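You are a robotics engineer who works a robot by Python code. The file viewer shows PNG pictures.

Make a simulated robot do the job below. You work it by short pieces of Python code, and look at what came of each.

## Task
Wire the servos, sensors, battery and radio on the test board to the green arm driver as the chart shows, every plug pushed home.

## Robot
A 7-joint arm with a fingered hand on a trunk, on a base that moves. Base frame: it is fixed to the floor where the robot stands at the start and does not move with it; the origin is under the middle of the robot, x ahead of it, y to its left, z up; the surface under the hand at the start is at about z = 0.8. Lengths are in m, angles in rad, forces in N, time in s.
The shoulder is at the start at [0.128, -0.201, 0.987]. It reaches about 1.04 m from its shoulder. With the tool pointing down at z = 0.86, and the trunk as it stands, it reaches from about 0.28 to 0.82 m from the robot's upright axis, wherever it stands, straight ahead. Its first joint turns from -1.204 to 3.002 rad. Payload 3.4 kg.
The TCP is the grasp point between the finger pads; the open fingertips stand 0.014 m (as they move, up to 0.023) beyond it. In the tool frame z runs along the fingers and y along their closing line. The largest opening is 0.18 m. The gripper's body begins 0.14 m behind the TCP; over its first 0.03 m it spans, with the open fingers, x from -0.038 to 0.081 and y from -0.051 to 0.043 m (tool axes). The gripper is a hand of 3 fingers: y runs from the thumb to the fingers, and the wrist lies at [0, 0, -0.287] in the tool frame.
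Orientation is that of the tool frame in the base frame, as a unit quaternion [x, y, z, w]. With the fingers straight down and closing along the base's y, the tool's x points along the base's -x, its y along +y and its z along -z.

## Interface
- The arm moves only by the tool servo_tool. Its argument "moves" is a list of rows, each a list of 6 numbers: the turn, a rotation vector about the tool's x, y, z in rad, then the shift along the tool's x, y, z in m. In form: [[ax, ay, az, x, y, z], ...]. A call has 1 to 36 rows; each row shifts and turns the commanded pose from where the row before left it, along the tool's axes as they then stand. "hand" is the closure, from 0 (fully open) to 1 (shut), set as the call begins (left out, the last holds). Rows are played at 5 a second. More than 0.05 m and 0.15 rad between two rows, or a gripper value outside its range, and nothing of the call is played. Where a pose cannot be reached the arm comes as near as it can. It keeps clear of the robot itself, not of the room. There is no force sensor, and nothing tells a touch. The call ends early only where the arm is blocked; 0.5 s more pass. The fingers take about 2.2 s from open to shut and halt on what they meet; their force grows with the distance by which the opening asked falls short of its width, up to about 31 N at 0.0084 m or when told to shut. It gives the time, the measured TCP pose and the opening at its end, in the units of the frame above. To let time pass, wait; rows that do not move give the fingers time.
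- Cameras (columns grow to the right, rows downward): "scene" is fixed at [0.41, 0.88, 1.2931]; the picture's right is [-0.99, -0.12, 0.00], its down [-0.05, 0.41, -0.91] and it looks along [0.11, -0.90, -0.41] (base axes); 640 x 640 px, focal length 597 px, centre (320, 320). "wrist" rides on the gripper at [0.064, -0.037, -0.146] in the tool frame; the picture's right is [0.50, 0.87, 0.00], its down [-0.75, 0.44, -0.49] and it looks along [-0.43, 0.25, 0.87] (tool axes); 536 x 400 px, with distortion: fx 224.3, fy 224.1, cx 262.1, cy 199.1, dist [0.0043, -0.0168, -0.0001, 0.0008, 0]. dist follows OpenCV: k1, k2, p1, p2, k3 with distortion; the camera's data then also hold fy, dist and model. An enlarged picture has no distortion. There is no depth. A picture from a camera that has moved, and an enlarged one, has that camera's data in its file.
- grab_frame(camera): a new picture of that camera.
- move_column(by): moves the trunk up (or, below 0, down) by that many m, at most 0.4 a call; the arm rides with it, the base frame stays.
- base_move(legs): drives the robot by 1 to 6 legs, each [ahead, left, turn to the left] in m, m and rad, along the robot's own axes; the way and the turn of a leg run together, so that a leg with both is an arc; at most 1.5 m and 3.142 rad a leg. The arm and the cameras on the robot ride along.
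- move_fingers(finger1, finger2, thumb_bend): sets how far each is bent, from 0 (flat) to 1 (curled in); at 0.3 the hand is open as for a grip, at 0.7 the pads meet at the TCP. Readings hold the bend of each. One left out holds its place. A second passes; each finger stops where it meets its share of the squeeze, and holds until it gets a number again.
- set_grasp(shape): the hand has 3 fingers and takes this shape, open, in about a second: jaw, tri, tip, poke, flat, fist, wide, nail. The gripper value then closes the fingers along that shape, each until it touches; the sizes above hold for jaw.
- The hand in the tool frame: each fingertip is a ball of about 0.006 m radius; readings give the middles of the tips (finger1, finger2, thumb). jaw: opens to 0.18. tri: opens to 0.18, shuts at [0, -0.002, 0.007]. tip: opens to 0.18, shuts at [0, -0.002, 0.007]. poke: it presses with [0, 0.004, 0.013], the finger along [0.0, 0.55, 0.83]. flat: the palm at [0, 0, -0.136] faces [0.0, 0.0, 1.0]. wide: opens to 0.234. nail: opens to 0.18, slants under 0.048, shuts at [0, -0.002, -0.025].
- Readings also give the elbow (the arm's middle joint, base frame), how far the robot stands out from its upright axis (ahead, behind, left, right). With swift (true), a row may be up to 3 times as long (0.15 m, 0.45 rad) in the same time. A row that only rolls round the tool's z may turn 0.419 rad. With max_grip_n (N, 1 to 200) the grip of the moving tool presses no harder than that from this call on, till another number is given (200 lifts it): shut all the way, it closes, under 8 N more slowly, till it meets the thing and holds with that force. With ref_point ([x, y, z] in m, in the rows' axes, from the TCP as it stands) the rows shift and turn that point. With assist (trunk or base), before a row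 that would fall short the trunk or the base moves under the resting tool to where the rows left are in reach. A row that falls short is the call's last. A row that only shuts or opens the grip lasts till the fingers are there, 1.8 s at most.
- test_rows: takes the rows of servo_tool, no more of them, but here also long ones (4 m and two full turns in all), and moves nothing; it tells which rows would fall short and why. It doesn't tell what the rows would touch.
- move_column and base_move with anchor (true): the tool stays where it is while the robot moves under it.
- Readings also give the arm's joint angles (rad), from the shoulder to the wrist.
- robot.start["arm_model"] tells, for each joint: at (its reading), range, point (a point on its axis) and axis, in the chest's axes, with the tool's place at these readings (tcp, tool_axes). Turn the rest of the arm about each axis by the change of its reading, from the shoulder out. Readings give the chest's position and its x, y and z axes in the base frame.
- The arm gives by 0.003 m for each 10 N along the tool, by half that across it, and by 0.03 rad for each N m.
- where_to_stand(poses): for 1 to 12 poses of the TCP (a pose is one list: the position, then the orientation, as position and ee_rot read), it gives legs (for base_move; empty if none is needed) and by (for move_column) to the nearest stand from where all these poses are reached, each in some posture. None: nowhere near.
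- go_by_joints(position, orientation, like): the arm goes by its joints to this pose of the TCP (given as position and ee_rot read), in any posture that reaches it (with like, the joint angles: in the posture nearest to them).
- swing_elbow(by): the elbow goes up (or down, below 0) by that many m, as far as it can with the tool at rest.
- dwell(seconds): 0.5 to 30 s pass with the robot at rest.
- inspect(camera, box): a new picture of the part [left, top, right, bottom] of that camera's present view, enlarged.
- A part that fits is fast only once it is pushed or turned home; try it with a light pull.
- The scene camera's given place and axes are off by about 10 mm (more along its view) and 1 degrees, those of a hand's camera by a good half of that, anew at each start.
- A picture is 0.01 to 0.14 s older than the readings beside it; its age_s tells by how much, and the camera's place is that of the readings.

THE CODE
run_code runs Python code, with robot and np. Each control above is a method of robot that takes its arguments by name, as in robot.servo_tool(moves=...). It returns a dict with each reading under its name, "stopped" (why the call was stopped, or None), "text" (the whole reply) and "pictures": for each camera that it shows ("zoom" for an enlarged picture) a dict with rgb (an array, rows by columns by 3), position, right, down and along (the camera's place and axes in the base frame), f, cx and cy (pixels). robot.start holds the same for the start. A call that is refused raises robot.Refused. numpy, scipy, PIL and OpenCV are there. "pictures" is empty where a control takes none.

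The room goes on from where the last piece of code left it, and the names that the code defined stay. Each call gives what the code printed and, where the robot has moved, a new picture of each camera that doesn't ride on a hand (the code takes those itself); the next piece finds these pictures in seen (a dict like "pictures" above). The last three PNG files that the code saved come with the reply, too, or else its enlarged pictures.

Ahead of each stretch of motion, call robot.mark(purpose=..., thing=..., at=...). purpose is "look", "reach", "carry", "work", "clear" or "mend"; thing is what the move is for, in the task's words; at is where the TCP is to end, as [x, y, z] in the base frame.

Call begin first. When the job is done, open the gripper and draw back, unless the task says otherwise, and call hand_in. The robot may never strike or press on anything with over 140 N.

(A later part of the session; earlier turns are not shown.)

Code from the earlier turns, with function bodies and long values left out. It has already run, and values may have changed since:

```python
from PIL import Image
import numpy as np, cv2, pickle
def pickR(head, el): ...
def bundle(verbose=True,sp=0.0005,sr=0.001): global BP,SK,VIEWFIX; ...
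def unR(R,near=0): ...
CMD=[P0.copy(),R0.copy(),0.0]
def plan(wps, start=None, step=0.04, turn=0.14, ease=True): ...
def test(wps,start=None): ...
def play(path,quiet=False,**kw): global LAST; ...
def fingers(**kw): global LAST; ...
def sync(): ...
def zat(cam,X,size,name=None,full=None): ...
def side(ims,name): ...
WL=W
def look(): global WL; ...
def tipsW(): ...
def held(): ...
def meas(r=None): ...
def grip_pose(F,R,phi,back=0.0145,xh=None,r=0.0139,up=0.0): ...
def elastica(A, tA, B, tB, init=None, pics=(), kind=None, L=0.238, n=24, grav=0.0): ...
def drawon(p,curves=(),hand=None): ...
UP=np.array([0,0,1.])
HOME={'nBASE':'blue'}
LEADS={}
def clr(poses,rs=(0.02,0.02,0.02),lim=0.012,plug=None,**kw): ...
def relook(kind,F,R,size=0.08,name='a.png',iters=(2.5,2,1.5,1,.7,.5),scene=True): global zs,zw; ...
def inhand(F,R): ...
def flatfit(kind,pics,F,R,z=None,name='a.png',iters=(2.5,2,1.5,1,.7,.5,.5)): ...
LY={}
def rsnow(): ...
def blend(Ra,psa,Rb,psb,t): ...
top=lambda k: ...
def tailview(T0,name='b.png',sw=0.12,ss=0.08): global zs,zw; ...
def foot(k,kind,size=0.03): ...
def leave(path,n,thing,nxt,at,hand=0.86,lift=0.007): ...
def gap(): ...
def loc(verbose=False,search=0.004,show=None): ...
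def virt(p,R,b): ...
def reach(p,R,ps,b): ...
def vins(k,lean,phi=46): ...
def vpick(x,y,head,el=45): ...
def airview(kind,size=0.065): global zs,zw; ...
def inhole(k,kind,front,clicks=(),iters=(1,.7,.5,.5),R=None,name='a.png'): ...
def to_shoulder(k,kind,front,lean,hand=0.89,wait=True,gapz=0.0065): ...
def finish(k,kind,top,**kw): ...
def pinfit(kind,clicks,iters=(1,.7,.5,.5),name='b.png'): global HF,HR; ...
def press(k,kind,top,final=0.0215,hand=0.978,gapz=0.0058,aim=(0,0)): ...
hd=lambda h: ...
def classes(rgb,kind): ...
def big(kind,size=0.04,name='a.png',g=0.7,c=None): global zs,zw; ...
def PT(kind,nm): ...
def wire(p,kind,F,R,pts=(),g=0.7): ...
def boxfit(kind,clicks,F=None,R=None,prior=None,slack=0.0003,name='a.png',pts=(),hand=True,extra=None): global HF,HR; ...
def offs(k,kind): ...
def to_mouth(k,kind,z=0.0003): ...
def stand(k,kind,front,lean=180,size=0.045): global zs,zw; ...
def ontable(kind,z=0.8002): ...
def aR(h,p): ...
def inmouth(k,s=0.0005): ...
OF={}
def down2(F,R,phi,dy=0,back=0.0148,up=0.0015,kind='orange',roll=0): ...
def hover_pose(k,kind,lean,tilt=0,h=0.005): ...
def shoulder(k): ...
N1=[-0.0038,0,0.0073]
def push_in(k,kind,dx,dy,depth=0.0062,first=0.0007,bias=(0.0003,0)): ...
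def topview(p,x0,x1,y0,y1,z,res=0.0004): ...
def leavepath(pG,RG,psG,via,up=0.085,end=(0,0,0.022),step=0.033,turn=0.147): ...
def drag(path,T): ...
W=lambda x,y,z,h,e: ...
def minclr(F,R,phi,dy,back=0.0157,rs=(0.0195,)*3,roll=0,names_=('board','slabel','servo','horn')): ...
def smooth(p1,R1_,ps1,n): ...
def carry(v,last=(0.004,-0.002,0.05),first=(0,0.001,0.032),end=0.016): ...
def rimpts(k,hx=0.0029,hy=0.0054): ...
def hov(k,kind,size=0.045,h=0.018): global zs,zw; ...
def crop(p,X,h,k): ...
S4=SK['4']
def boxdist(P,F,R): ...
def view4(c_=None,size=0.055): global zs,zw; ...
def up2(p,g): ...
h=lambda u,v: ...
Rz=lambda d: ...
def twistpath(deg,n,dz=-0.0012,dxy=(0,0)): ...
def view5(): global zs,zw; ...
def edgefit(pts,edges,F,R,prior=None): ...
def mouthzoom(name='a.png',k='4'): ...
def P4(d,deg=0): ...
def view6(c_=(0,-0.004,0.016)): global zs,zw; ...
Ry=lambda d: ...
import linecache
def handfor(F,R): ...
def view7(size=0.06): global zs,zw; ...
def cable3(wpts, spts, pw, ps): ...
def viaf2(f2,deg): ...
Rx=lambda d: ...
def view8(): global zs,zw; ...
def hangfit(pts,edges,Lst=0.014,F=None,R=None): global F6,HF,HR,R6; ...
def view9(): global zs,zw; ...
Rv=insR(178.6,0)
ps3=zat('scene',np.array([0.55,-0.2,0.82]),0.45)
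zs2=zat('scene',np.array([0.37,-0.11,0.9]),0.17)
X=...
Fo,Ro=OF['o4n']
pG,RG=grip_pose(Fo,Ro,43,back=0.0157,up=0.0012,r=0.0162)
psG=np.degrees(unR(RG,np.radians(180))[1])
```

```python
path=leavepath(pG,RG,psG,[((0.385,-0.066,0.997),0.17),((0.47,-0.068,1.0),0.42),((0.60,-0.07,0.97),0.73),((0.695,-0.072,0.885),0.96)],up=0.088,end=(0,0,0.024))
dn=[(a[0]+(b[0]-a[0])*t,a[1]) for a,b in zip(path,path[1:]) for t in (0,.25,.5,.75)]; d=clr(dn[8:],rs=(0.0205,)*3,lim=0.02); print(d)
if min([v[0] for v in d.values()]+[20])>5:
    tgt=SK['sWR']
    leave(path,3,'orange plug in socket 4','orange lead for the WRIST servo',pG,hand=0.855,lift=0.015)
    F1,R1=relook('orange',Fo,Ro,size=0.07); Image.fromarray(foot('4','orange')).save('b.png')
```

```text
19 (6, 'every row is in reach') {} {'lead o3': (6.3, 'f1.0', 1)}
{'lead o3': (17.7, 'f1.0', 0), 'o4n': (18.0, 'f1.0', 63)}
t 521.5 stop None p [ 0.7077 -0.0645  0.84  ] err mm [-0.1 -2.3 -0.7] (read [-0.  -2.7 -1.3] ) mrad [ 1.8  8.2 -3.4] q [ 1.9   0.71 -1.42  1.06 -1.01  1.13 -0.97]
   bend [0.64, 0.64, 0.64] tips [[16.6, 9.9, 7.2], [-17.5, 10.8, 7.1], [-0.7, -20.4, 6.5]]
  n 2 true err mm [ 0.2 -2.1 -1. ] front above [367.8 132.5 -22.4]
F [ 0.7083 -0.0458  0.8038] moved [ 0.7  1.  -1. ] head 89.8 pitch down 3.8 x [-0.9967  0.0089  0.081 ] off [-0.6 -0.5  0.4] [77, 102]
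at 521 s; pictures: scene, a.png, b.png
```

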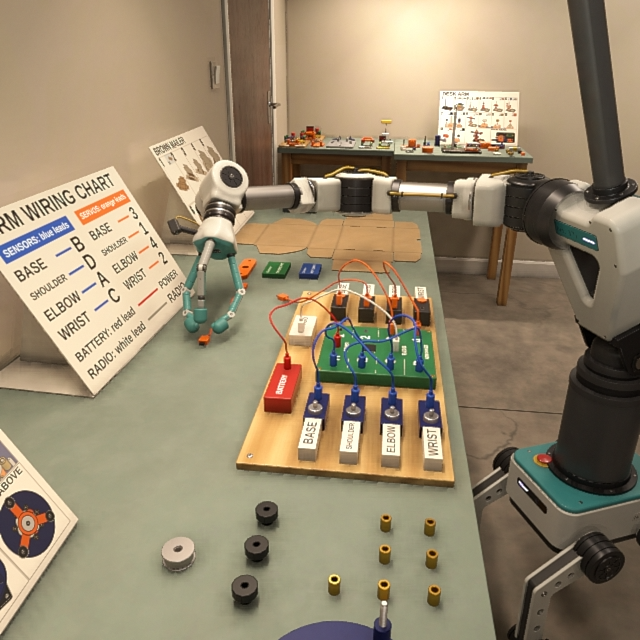

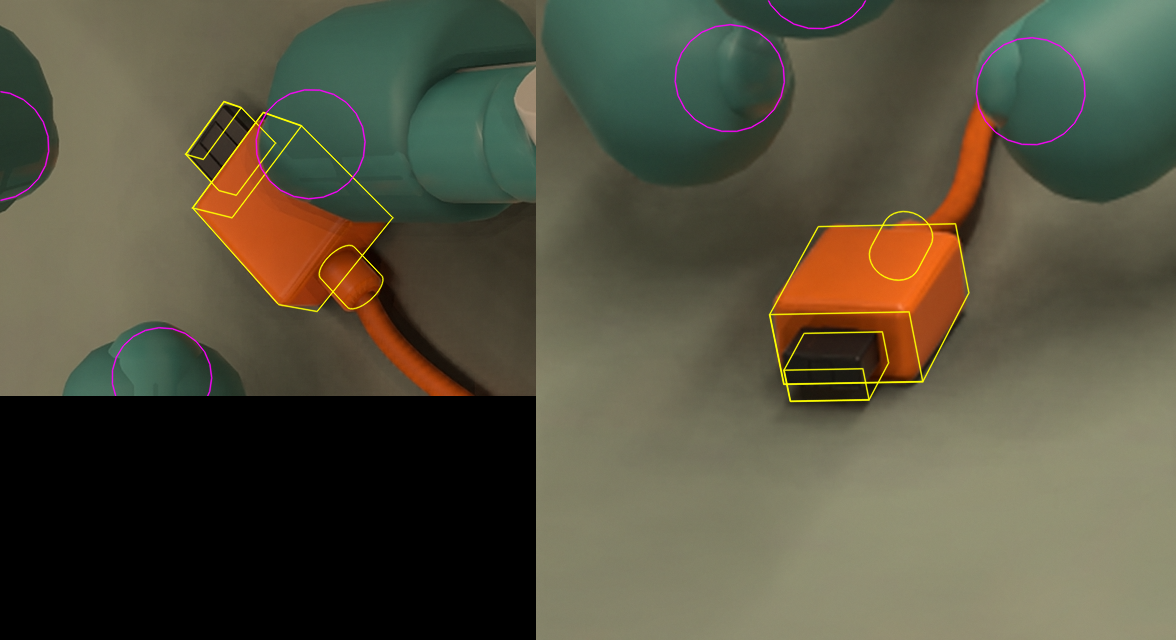

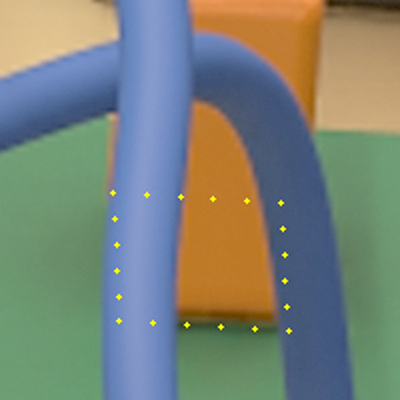

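```python
F1=np.array([0.7081,-0.0462,0.8048]); R1=hd(90.4)
F2,R2=down2(F1,R1,43,back=0.0157,up=0.0012)
```

```text
t 522.7 stop None p [ 0.7076 -0.0617  0.8185] err mm [-0.7 -0.2  1.8] (read [ 0.8 -0.8  1.6] ) mrad [-3.  -6.2  7. ] q [ 1.87  0.71 -1.42  1.07 -1.02  1.1  -0.98]
   bend [0.64, 0.64, 0.64] tips [[16.5, 10.0, 7.2], [-17.2, 8.8, 7.7], [-0.7, -20.4, 6.5]]
no landmarks
  n 0 true err mm [-0.7 -0.2  1.8] front above [367.6 134.8 -44.1]
F [ 0.7068 -0.0456  0.8037] moved [-1.3  0.6 -1.1] head 90.2 pitch down 4.3 x [-0.9968  0.0019  0.0793] off [ 0.6 -0.1  0.6] [124, 94]
to go mm [-0.7  0.9 -2.9] tips z [0.8064 0.8067 0.8289] tips in plug frame [[-17.2, 2.7, -17.7], [16.5, 0.4, -16.9], [2.2, 25.2, 0.6]]
at 523 s; pictures: scene, a.png
```

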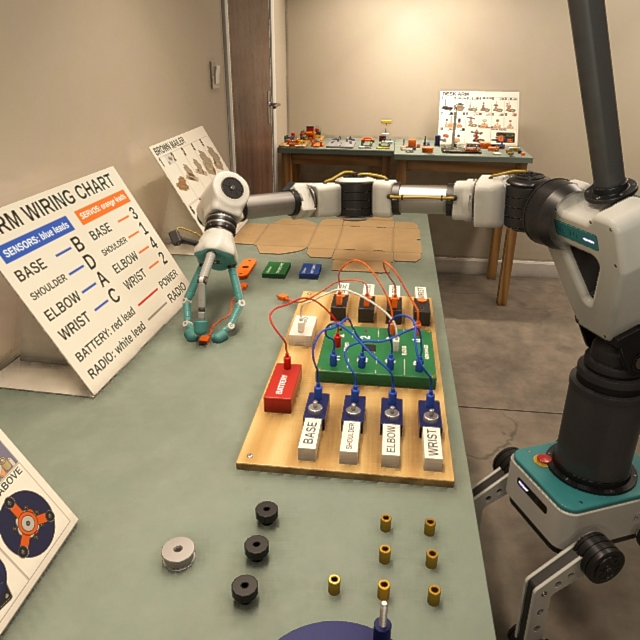

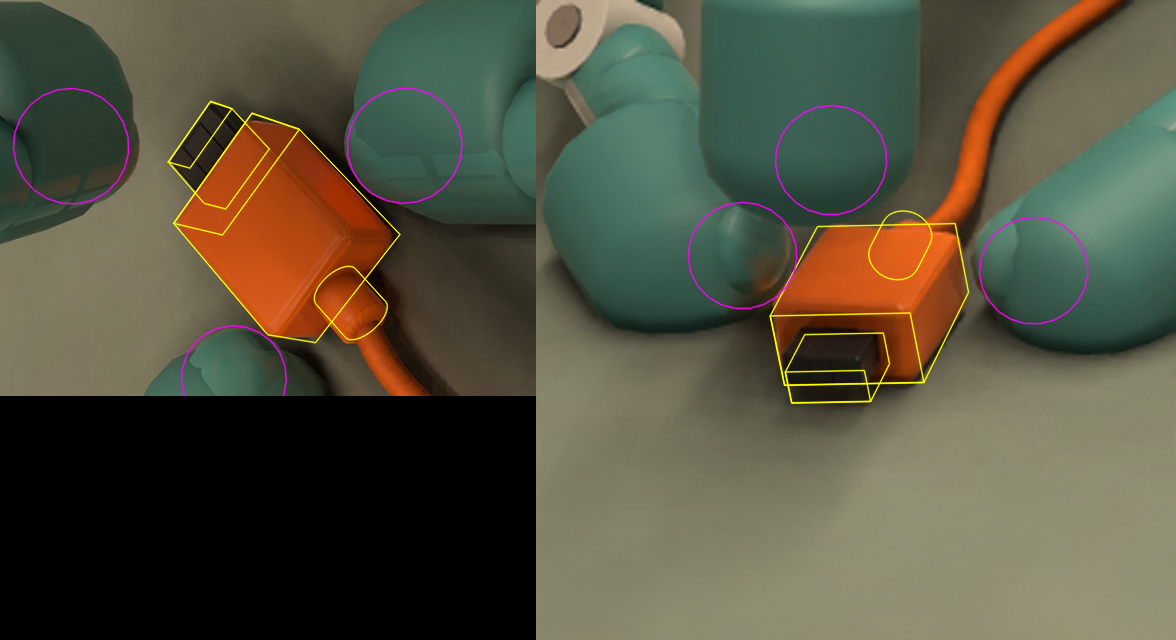

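```python
fingers(finger1=.688,finger2=.688,thumb_bend=.67); loc(); print(gap())
HF,HR=inhand(F1+0.003*R1[:,2],R1); big('orange',name='b.png'); print(np.round(tipsW(),4))
```

```text
t 523.5 stop None p [ 0.7083 -0.0602  0.8178] err mm [0.1 1.3 1.1] (read [-0.5  0.1  0.5] ) mrad [-2.6 -3.2  6.9] q [ 1.87  0.7  -1.42  1.07 -1.02  1.1  -0.99]
   bend [0.66, 0.67, 0.67] tips [[12.7, 5.0, 9.2], [-11.7, 4.9, 9.4], [0.2, -13.6, 5.9]]
no landmarks
  n 0 true err mm [0.1 1.3 1.1] front above [368.3 136.4 -44.8]
0.024401024568652847
phi 43.1 skew 0.4 pinch side/up/back [ 0.6  3.  13.6] x axis [-1.   -0.01  0.  ]
[[ 0.721  -0.0567  0.8079]
 [ 0.6966 -0.0568  0.8077]
 [ 0.7083 -0.0466  0.8236]]
at 524 s; pictures: scene, b.png
```

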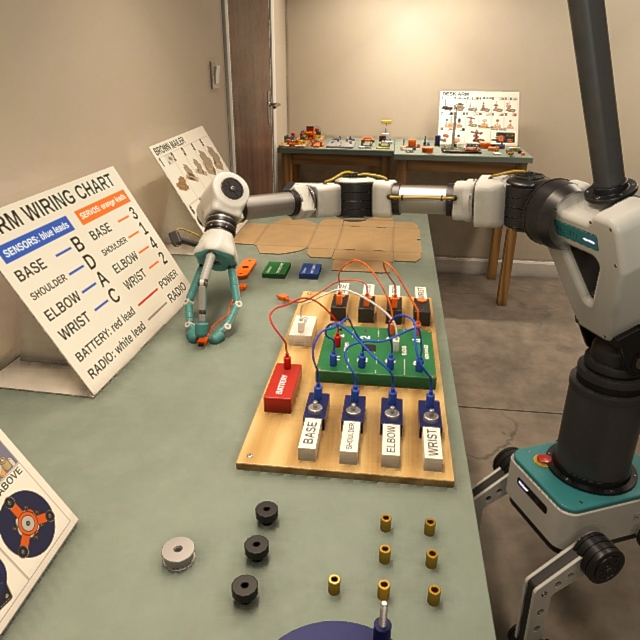

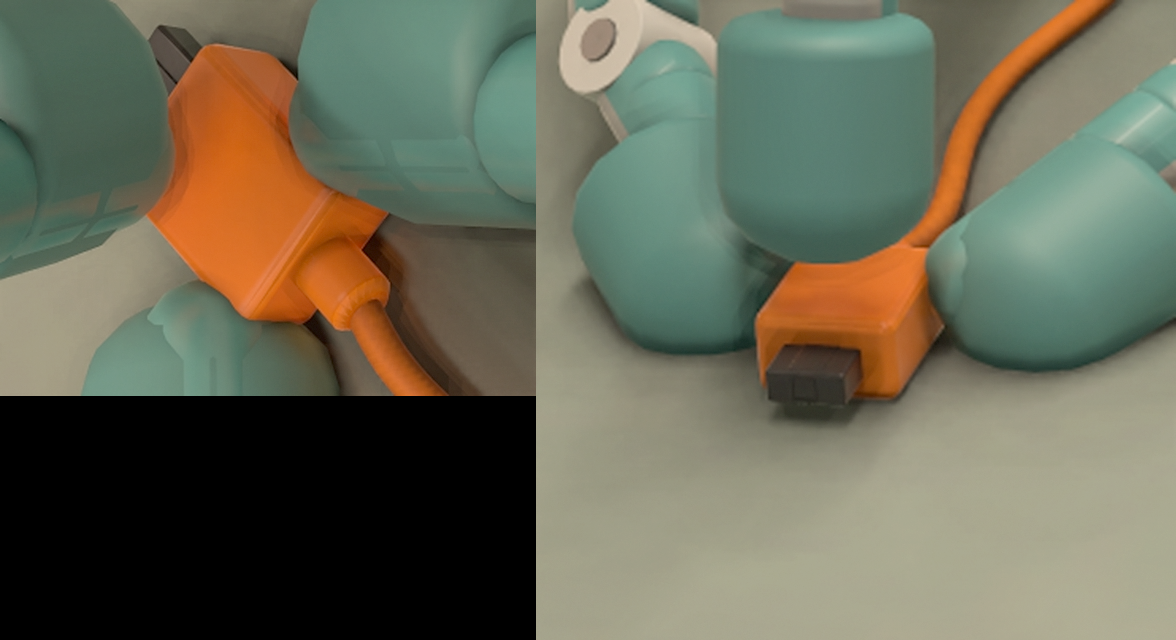

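```python
F6,R6=boxfit('orange',[('w','ft1',(208,45)),('w','fb1',(271,55)),('w','rt1',(333,195)),('w','rt2',(248,319)),('w','rb2',(307,322)),('w','B',(364,305)),('w',N1,(161,28)),('s','ft1',(221,320)),('s','ft2',(357,330)),('s','fb1',(223,390)),('s','fb2',(360,398)),('s',[0,0,0.0073],(270,389))],F=F1+0.002*R1[:,2],R=R1,prior=ontable('orange'))
LY.pop('o4n'); pI,RI=hover_pose('sWR','orange',180,2); psI=np.degrees(unR(RI,np.radians(270))[1]); print(pI,psI,clr([(pI-[0,0,0.008],RI)],rs=rsnow()))
sync(); c=CMD[0].copy(); Rc=CMD[1].copy(); pc=np.degrees(CMD[2])
Image.fromarray(topview(zat('scene',np.array([0.55,-0.3,0.8]),0.5),0.24,0.8,-0.5,-0.1,0.803,res=0.0005)).save('b.png')
```

```text
res mm [0.3 0.5 0.9 0.8 0.3 0.1 0.5 0.  0.4 0.4 0.3 0.3] off [-0.3 -0.4  0.7] F [ 0.7085 -0.0397  0.8049] head 88.8 pitch 0.3 x [-0.999  0.02  -0.041]
phi 42.9 skew 1.9 pinch side/up/back [ 0.7  2.5 16.9] x axis [-1.    0.    0.05]
roll -4.2
[ 0.3064 -0.1579  0.8762] 267.32873312870146 {'servo': (6.3, 'f2.0', 0)}
at 524 s; pictures: a.png, b.png
```

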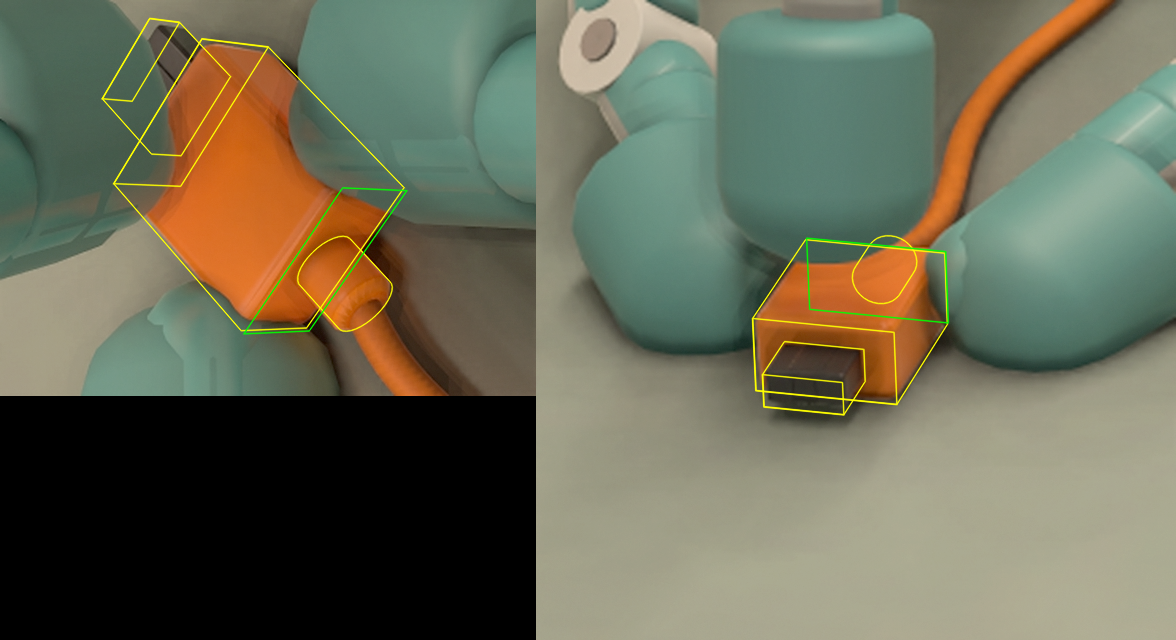

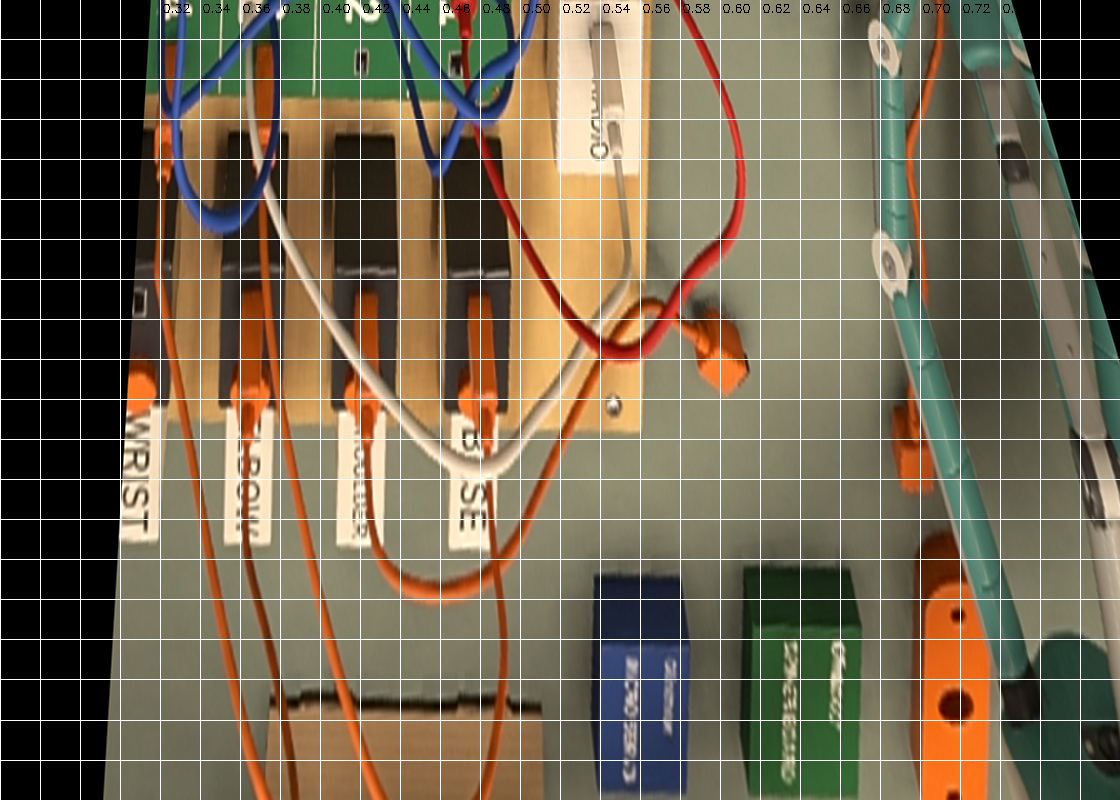

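```python
hs=list(range(-50,-111,-10))
P3=np.array([0.4655,-0.3495])-0.0157*hd(-79)[:2,2]-SK['sEL'][:2]; print('last time',np.linalg.norm(P3),np.degrees(np.arctan2(P3[1],P3[0])))
for phi in (45,):
  print('phi',phi,'hand heading',hs)
  for al in (-45,-50,-55,-60,-65,-70,-75,-80,-85,-90):
    P=SK['sWR'][:2]+0.198*np.array([np.cos(np.radians(al)),np.sin(np.radians(al))])
    print(al,P.round(3),[minclr(np.r_[P,0.8048]+0.0157*hd(h)[:,2],hd(h),phi,0) for h in hs])
```

```text
last time 0.1970091736971651 -61.897216113888206
phi 45 hand heading [-50, -60, -70, -80, -90, -100, -110]
-45 [ 0.458 -0.299] [-8.5, -8.5, -8.1, -8.5, -8.5, -8.5, -6.2]
-50 [ 0.445 -0.311] [-6.2, -8.5, -8.5, -8.5, -7.5, -8.5, -8.5]
-55 [ 0.431 -0.321] [-6.4, -3.8, -5.4, -7.5, -7.5, -5.1, -6.7]
-60 [ 0.417 -0.331] [-7.5, -7.5, -1.8, -6.4, -7.5, -6.4, -1.8]
-65 [ 0.401 -0.339] [-5.0, -7.5, -7.5, 0.2, -3.0, -7.5, -7.5]
-70 [ 0.385 -0.345] [-2.2, 1.7, -7.5, -6.4, -1.0, 1.0, -7.5]
-75 [ 0.369 -0.35 ] [-7.5, -4.2, 7.0, -5.0, -2.5, -1.4, 5.1]
-80 [ 0.352 -0.354] [-2.1, -6.4, -6.3, 6.3, 1.2, -3.0, -4.9]
-85 [ 0.335 -0.356] [-1.1, 2.4, -4.1, -2.8, 5.9, 2.1, -3.0]
-90 [ 0.318 -0.357] [-6.0, -3.1, 6.1, -2.3, 3.4, 12.6, 4.6]
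at 524 s; pictures: none, as the robot has not moved
```

```python
hs=list(range(-55,-101,-7)); print('plug heading',hs)
for rr in (0.195,0.203):
  for al in range(-56,-91,-4):
    P=SK['sWR'][:2]+rr*np.array([np.cos(np.radians(al)),np.sin(np.radians(al))]); row=[]
    for h_ in hs:
        row.append(max(minclr(np.r_[P,0.8048]+0.0157*hd(h_)[:,2],hd(h_),48,dy) for dy in (-12,-8,-4,0,4,8,12) if h_+dy>=-93))
    print(rr,al,P.round(3),row)
```

```text
plug heading [-55, -62, -69, -76, -83, -90, -97]
0.195 -56 [ 0.427 -0.321] [-2.7, -2.7, -2.7, -2.7, -2.8, -7.5, -7.5]
0.195 -60 [ 0.415 -0.328] [-0.3, -0.2, -0.2, -0.2, -0.2, -2.6, -7.5]
0.195 -64 [ 0.403 -0.334] [-2.8, -4.2, 2.8, 1.8, 3.0, 3.6, 0.5]
0.195 -68 [ 0.391 -0.34 ] [0.4, 0.6, -1.7, 0.3, 4.0, 2.8, 3.6]
0.195 -72 [ 0.378 -0.345] [5.3, 5.2, 4.9, 4.3, -0.5, -1.1, 1.1]
0.195 -76 [ 0.365 -0.348] [2.1, 6.0, 7.2, 8.3, 7.1, 1.4, 0.8]
0.195 -80 [ 0.352 -0.351] [5.0, -0.8, 7.7, 6.8, 7.8, 8.9, 5.9]
0.195 -84 [ 0.338 -0.353] [5.6, 5.3, 1.9, 6.5, 10.2, 8.9, 10.1]
0.195 -88 [ 0.325 -0.354] [8.4, 7.5, 6.2, 7.2, 5.1, 4.4, 6.7]
0.203 -56 [ 0.431 -0.327] [-0.5, -0.3, -0.3, -0.3, -4.6, -7.5, -7.5]
0.203 -60 [ 0.419 -0.335] [-0.0, 1.1, 0.9, 1.5, 1.4, -0.8, -7.5]
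0.203 -64 [ 0.407 -0.342] [-2.8, -0.1, 7.1, 6.6, 5.5, 6.0, 2.4]
0.203 -68 [ 0.394 -0.347] [3.9, 4.3, -1.8, 6.1, 6.9, 8.2, 7.4]
0.203 -72 [ 0.38  -0.352] [7.3, 6.0, 6.0, 2.7, 3.6, 2.8, 4.4]
0.203 -76 [ 0.367 -0.356] [4.9, 8.8, 7.5, 7.2, 8.2, 5.2, 5.1]
0.203 -80 [ 0.353 -0.359] [7.3, 3.2, 9.9, 10.1, 8.8, 9.2, 7.8]
0.203 -84 [ 0.339 -0.361] [6.4, 7.2, 4.4, 11.8, 15.7, 14.3, 13.9]
0.203 -88 [ 0.325 -0.362] [9.4, 8.2, 7.3, 9.5, 11.8, 11.0, 13.6]
at 524 s; pictures: none, as the robot has not moved
```

```python
def Wr(x,y,z,h_,e,rot=-15):
    p=SK['sWR']*[1,1,0]+Rz(rot)@np.array([x-SK['sEL'][0],y-SK['sEL'][1],z]); return (p,pickR(h_+rot,e),h_+rot+90)
w0=Wr(0.409,-0.369,1.075,117,25); print(w0[0])
wA=[(c+[0,-0.002,0.028],Rc,pc),W(0.707,-0.10,0.93,92,31),W(0.70,-0.19,1.03,95,25),W(0.683,-0.255,1.085,98,24)]
pathA=plan(wA,step=0.027,turn=0.12,ease=False); pathA=[(c+[0,0,0.008],Rc,np.radians(pc))]+pathA[0:]
# travel: a quintic from the lift's last row, at rest over the touchdown
pa,Ra,psa=pathA[-1]; v0=pathA[-1][0]-pathA[-2][0]; n=17; pT=[]
for i in range(1,n+1):
    t=i/n; s=10*t**3-15*t**4+6*t**5; g=t-6*t**3+8*t**4-3*t**5; q=pa+(w0[0]-pa)*s+v0*n*g*np.array([1,0.72,0])
    q[2]=np.interp(t,[0,0.06,0.14,0.25,0.7,0.85,0.93,1],[pa[2],pa[2]+0.014,pa[2]+0.023,1.11,1.108,1.098,1.088,1.075]); R,ps=blend(Ra,psa,w0[1],np.radians(w0[2]),s); pT.append((q,R,np.radians(ps)))
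wB=[Wr(0.403,-0.346,1.048,117,33),Wr(0.39,-0.286,1.008,124,52),Wr(0.376,-0.215,0.955,149,88),(pI+[0.001,-0.011,0.036],*blend(pickR(134,88),np.radians(224),RI,np.radians(psI),0.8)),(pI+[0,0,0.014],RI,psI)]
pB=plan(wB,start=pT[-1],step=0.022,turn=0.11)
print(len(pathA),len(pT),len(pB),test(wA+[(pT[8][0],pT[8][1],np.degrees(pT[8][2])),w0]+wB+[(pI,RI,psI)])); print(clr((pathA+pT+pB)[2:],rs=rsnow(),plug='orange',lim=0.02))
allp=np.array([p[0] for p in pathA+pT+pB]); print(np.round(allp[len(pathA)-3:len(pathA)+len(pT)+3],3).tolist()); print(np.round(np.linalg.norm(np.diff(allp,axis=0),axis=1)*1e3))
```

```text
[ 0.3017 -0.3708  1.075 ]
14 17 23 (13, 'every row is in reach')
{'servo': (19.0, 'tip', 51)}
[[0.695, -0.215, 1.053], [0.689, -0.235, 1.069], [0.683, -0.255, 1.085], [0.676, -0.269, 1.099], [0.666, -0.284, 1.105], [0.651, -0.297, 1.109], [0.63, -0.31, 1.11], [0.602, -0.321, 1.11], [0.57, -0.331, 1.11], [0.534, -0.34, 1.109], [0.495, -0.348, 1.109], [0.456, -0.355, 1.109], [0.418, -0.36, 1.108], [0.384, -0.364, 1.108], [0.355, -0.367, 1.108], [0.332, -0.369, 1.104], [0.316, -0.37, 1.1], [0.306, -0.371, 1.094], [0.302, -0.371, 1.086], [0.302, -0.371, 1.075], [0.302, -0.364, 1.066], [0.302, -0.35, 1.05], [0.302, -0.332, 1.037]]
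[18. 26. 26. 26. 26. 26. 26. 26. 26. 26. 26. 26. 26. 21. 19. 21. 25. 29. 34. 38. 39. 40. 38. 34. 29. 23. 17. 11.  9. 11. 11. 22. 22. 22. 21. 18. 15. 13. 12.
 11. 11. 12. 13. 10.  8.  7.  7.  7.  7.  8. 10. 13.  7.]
at 524 s; pictures: scene
```

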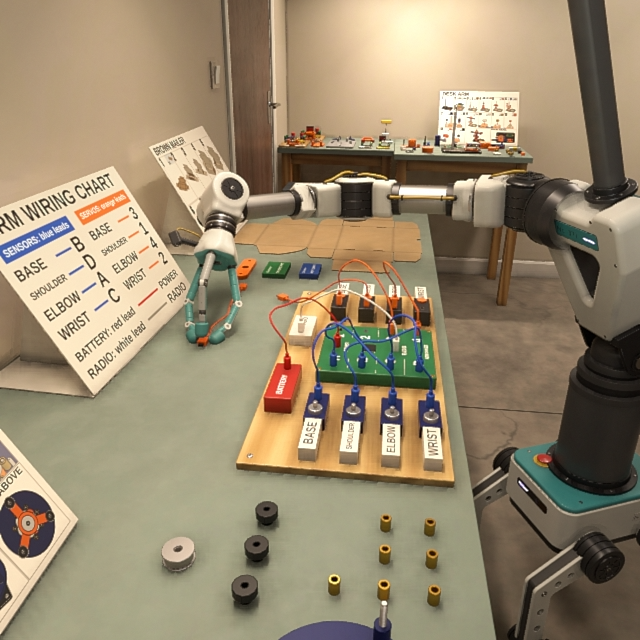

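```python
robot.mark(purpose='carry',thing='orange lead to the WRIST servo',at=pI.tolist())
play(pathA[:3],quiet=True); print(gap())
if gap()>0.0215:
    play(pathA[3:]+pT[:-2]); print(gap()); look()
    T0=np.array([0.31,-0.41,0.84]); ims=[zat('scene',T0,0.16)['rgb'][::2,::2] for i in range(3)]
    Image.fromarray(np.hstack(ims)).save('c.png'); tailview(T0,'a.png',sw=0.16,ss=0.12); Image.fromarray(up2(WL,0.9)).save('b.png')
```

```text
0.024401024568652847
t 530.8 stop None p [ 0.3046 -0.3703  1.0933] err mm [-1.7  0.3 -0.6] (read [-1.9  0.1  0.1] ) mrad [ 6.6 -4.  -4.5] q [ 2.04  1.87 -1.08  2.13 -0.34  1.37 -0.89]
   bend [0.66, 0.67, 0.67] tips [[12.7, 5.0, 9.2], [-11.7, 4.9, 9.4], [0.2, -13.6, 5.9]]
0.024401024568652847
at 533 s; pictures: scene, c.png, a.png, b.png
```

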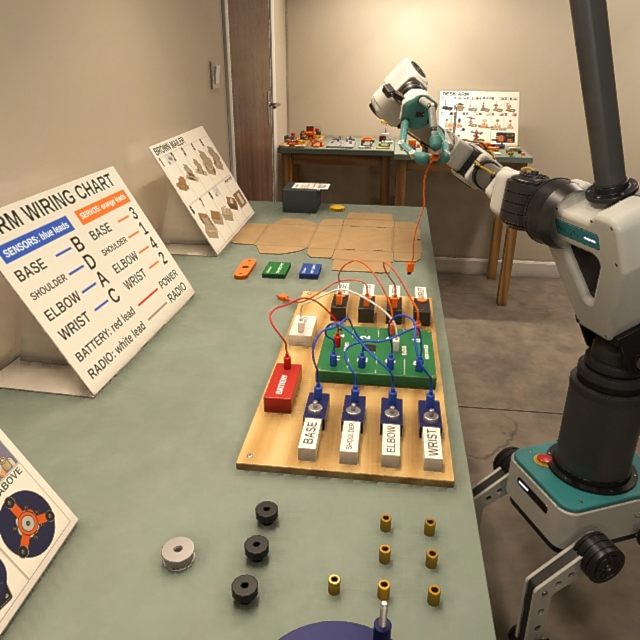

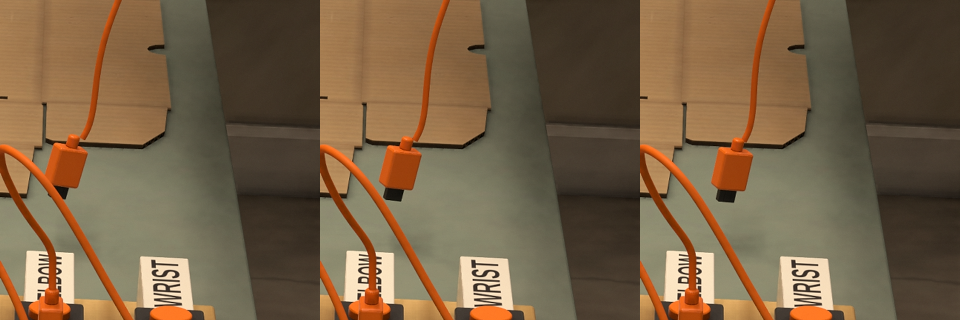

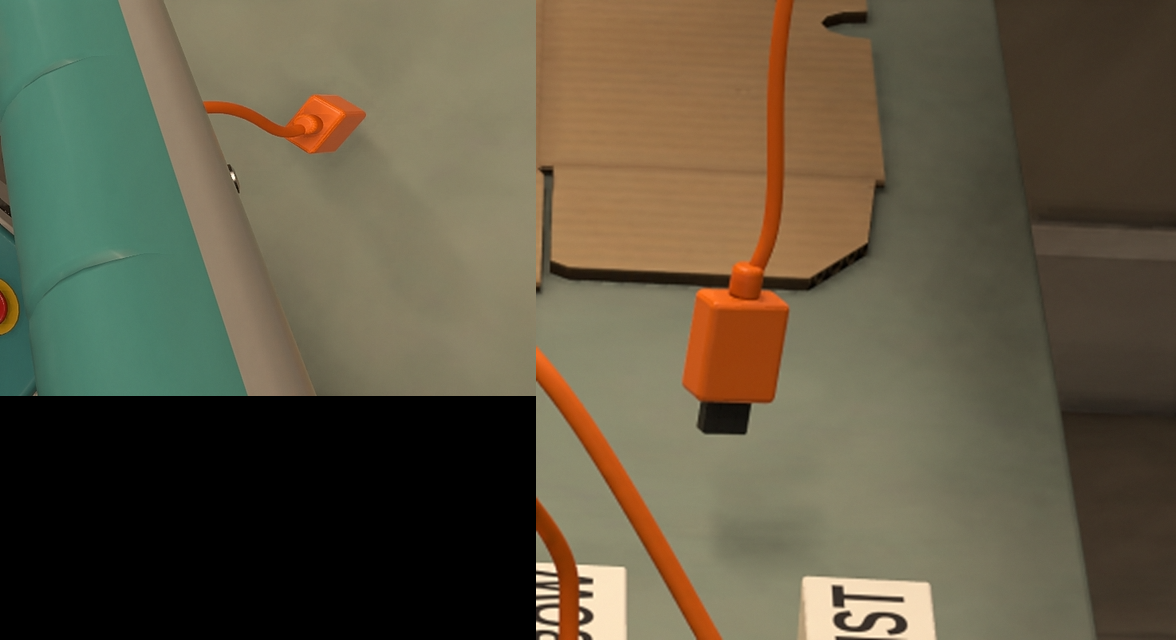

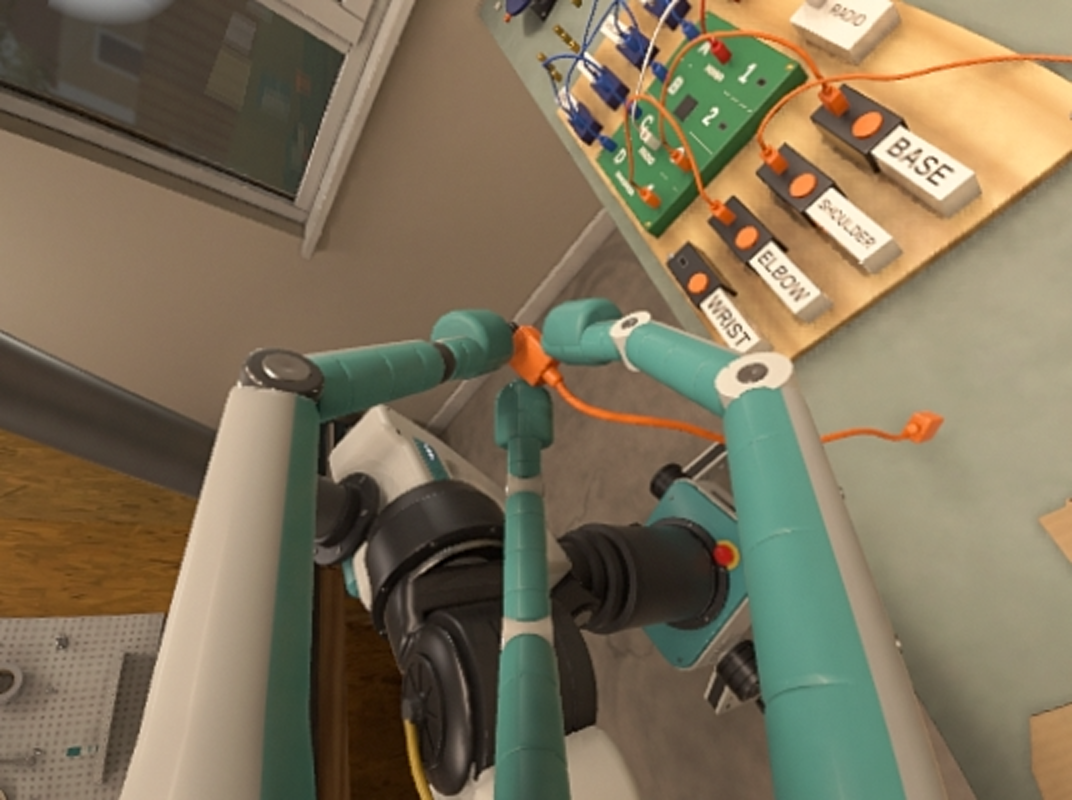

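```python
ims=[zat('scene',T0,0.16)['rgb'][::2,::2] for i in range(8)]
Image.fromarray(np.vstack([np.hstack(ims[:4]),np.hstack(ims[4:])])).save('c.png'); look(); tailview(T0+[0.015,0,0],'a.png',sw=0.16,ss=0.12)
```

```text
at 534 s; pictures: c.png, a.png
```

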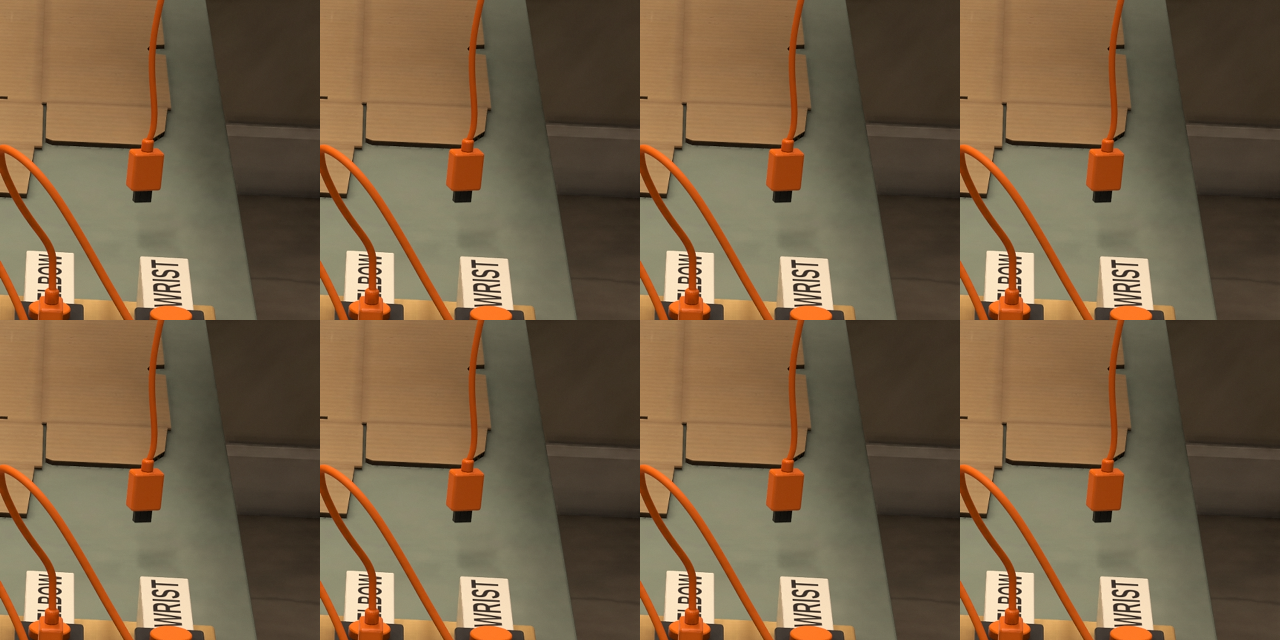

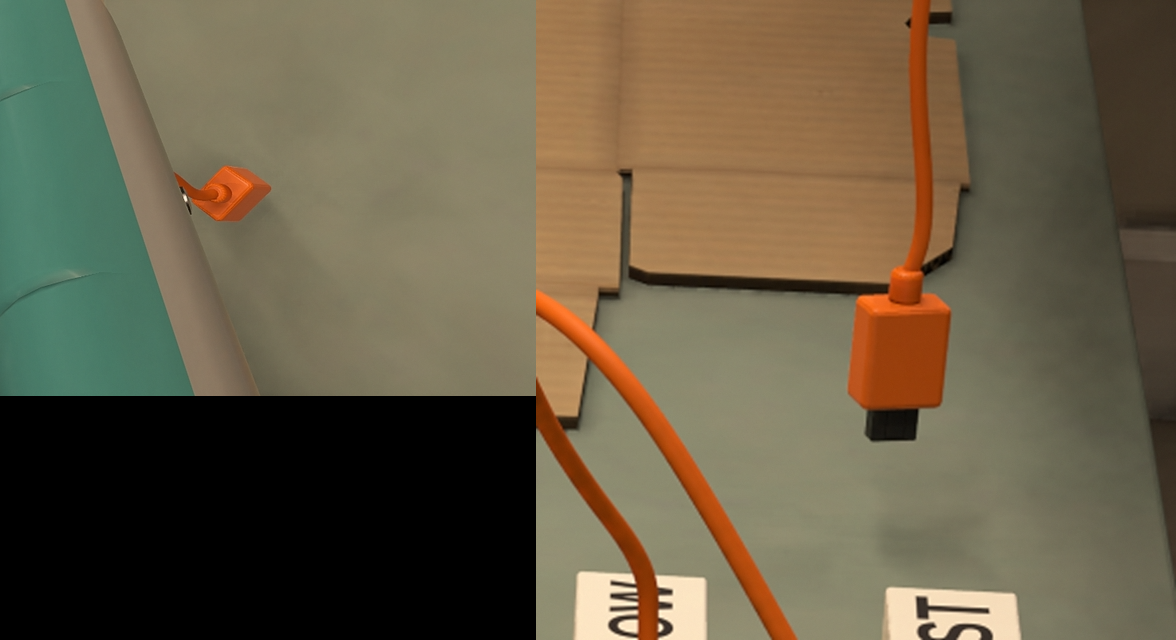

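```python
play([pT[-3]]+pT[-2:]+pB); airview('orange'); big('orange',name='b.png')
Image.fromarray(zat('scene',np.array([0.35,-0.33,0.83]),0.18)['rgb']).save('c.png')
```

```text
t 540.1 stop None p [ 0.3047 -0.1586  0.891 ] err mm [-1.6 -0.7  0.8] (read [0.  0.1 1.7] ) mrad [-0.8  1.7 -9.3] q [ 2.64  0.17 -1.58  2.23 -1.4   1.83 -0.73]
   bend [0.66, 0.67, 0.67] tips [[12.7, 5.0, 9.2], [-11.7, 4.9, 9.4], [0.2, -13.6, 5.9]]
no landmarks
  n 0 true err mm [-1.6 -0.7  0.7] front above [-1.4 -0.8 27.7]
gap 24.4
at 540 s; pictures: scene, a.png, b.png, c.png
```

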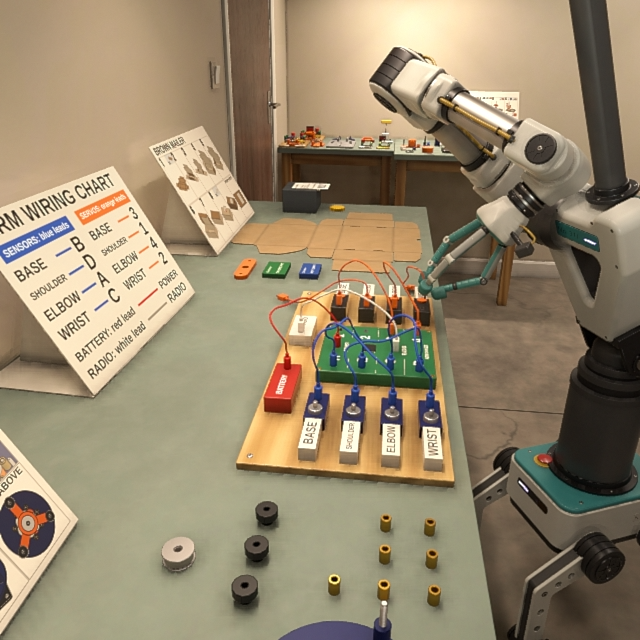

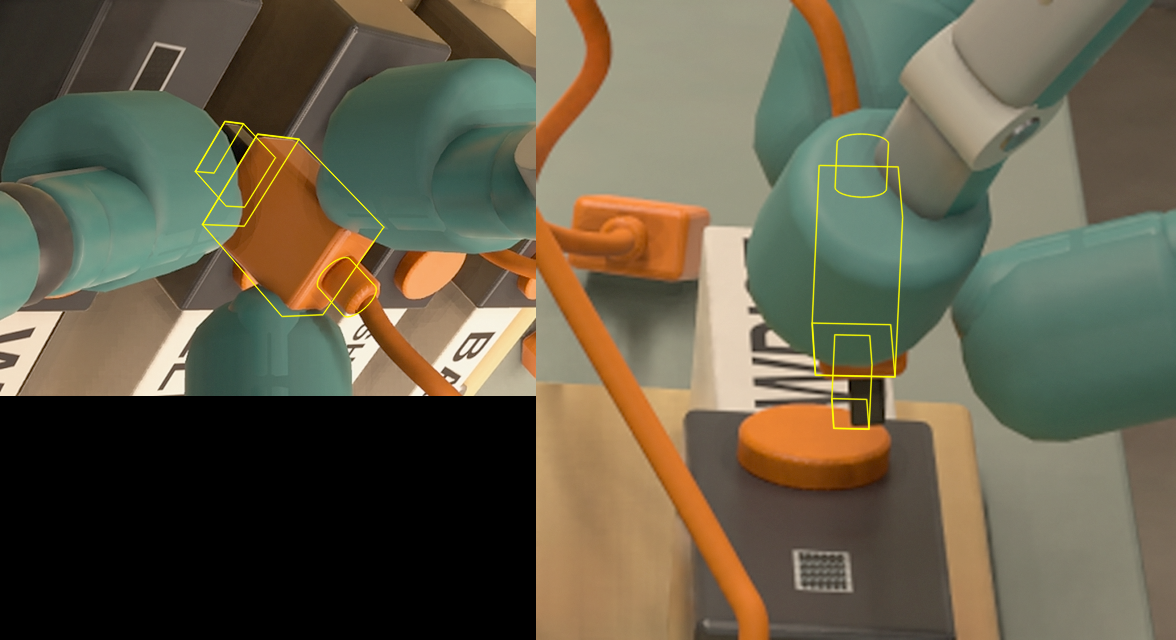

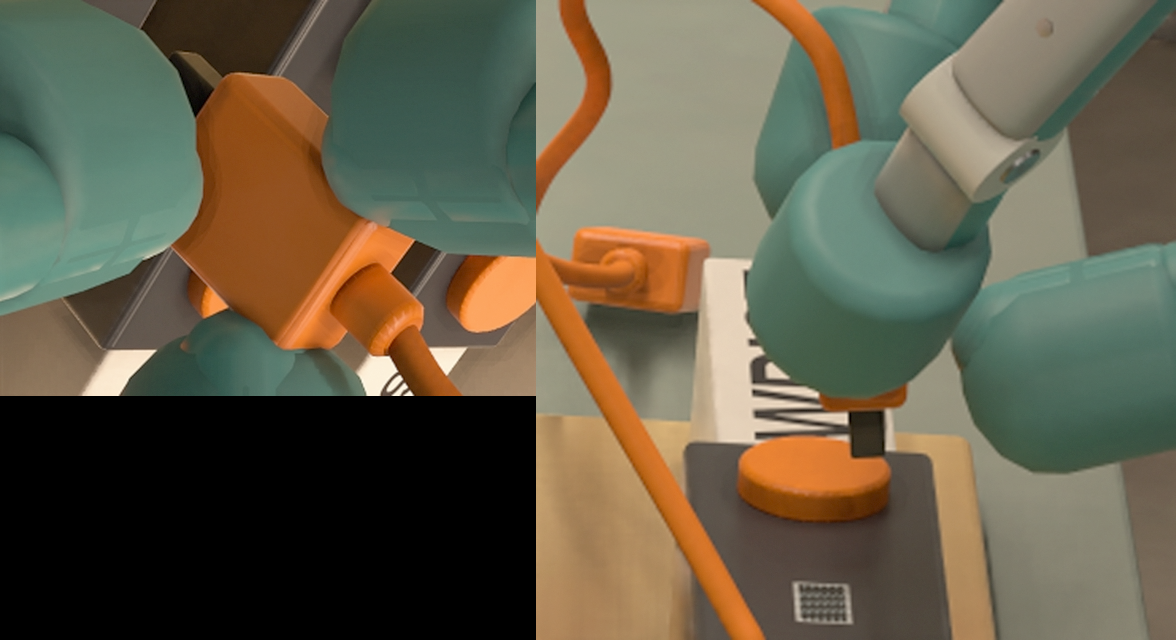

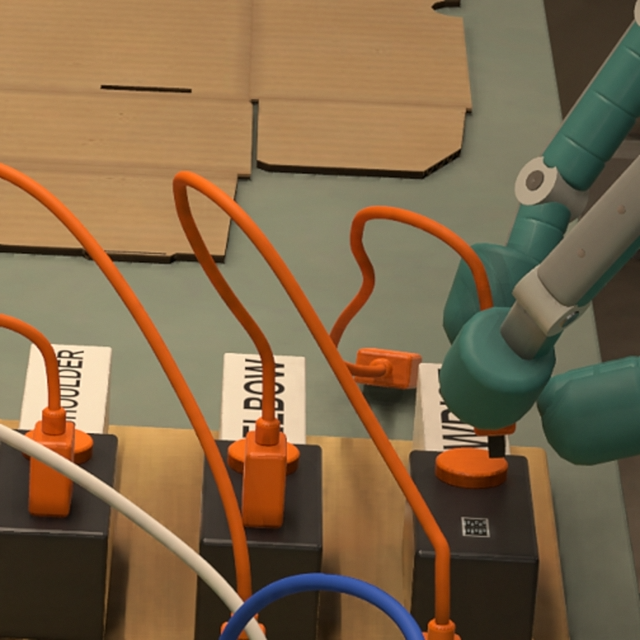

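```python
import linecache
big('orange',name='b.png')
F6,R6=boxfit('orange',[('w','ft1',(226,73)),('w','fb1',(287,77)),('w','rt1',(372,222)),('w','rt2',(279,347)),('w','rb2',(334,346)),('w','B',(402,332)),('w',N1,(178,52)),('s','ft1',(370,404)),('s','fb1',(286,405)),('s',N1,(348,457)),('s',N1,(348,457)),('s',[0,0,-0.029],(310,140))],name='c.png',hand=False,slack=0.0005)
print(held()[0],F6)
z5=zat('wrist',SK['sWR'],0.04,full=WL); z6=zat('scene',SK['sWR'],0.04); side([drawon(z5,[rimpts('sWR')]),drawon(z6,[rimpts('sWR')])],'a.png')
```

```text
res mm [0.3 0.7 0.7 0.9 0.3 0.2 0.1 0.4 1.5 0.8 0.8 0.9] off [-0.3  0.   0.1] F [ 0.3147 -0.1591  0.8701] head 168.5 pitch 80.0 x [-0.051 -0.998 -0.026]
[ 0.3163 -0.1599  0.8701] [ 0.3147 -0.1591  0.8701]
at 540 s; pictures: b.png, c.png, a.png
```

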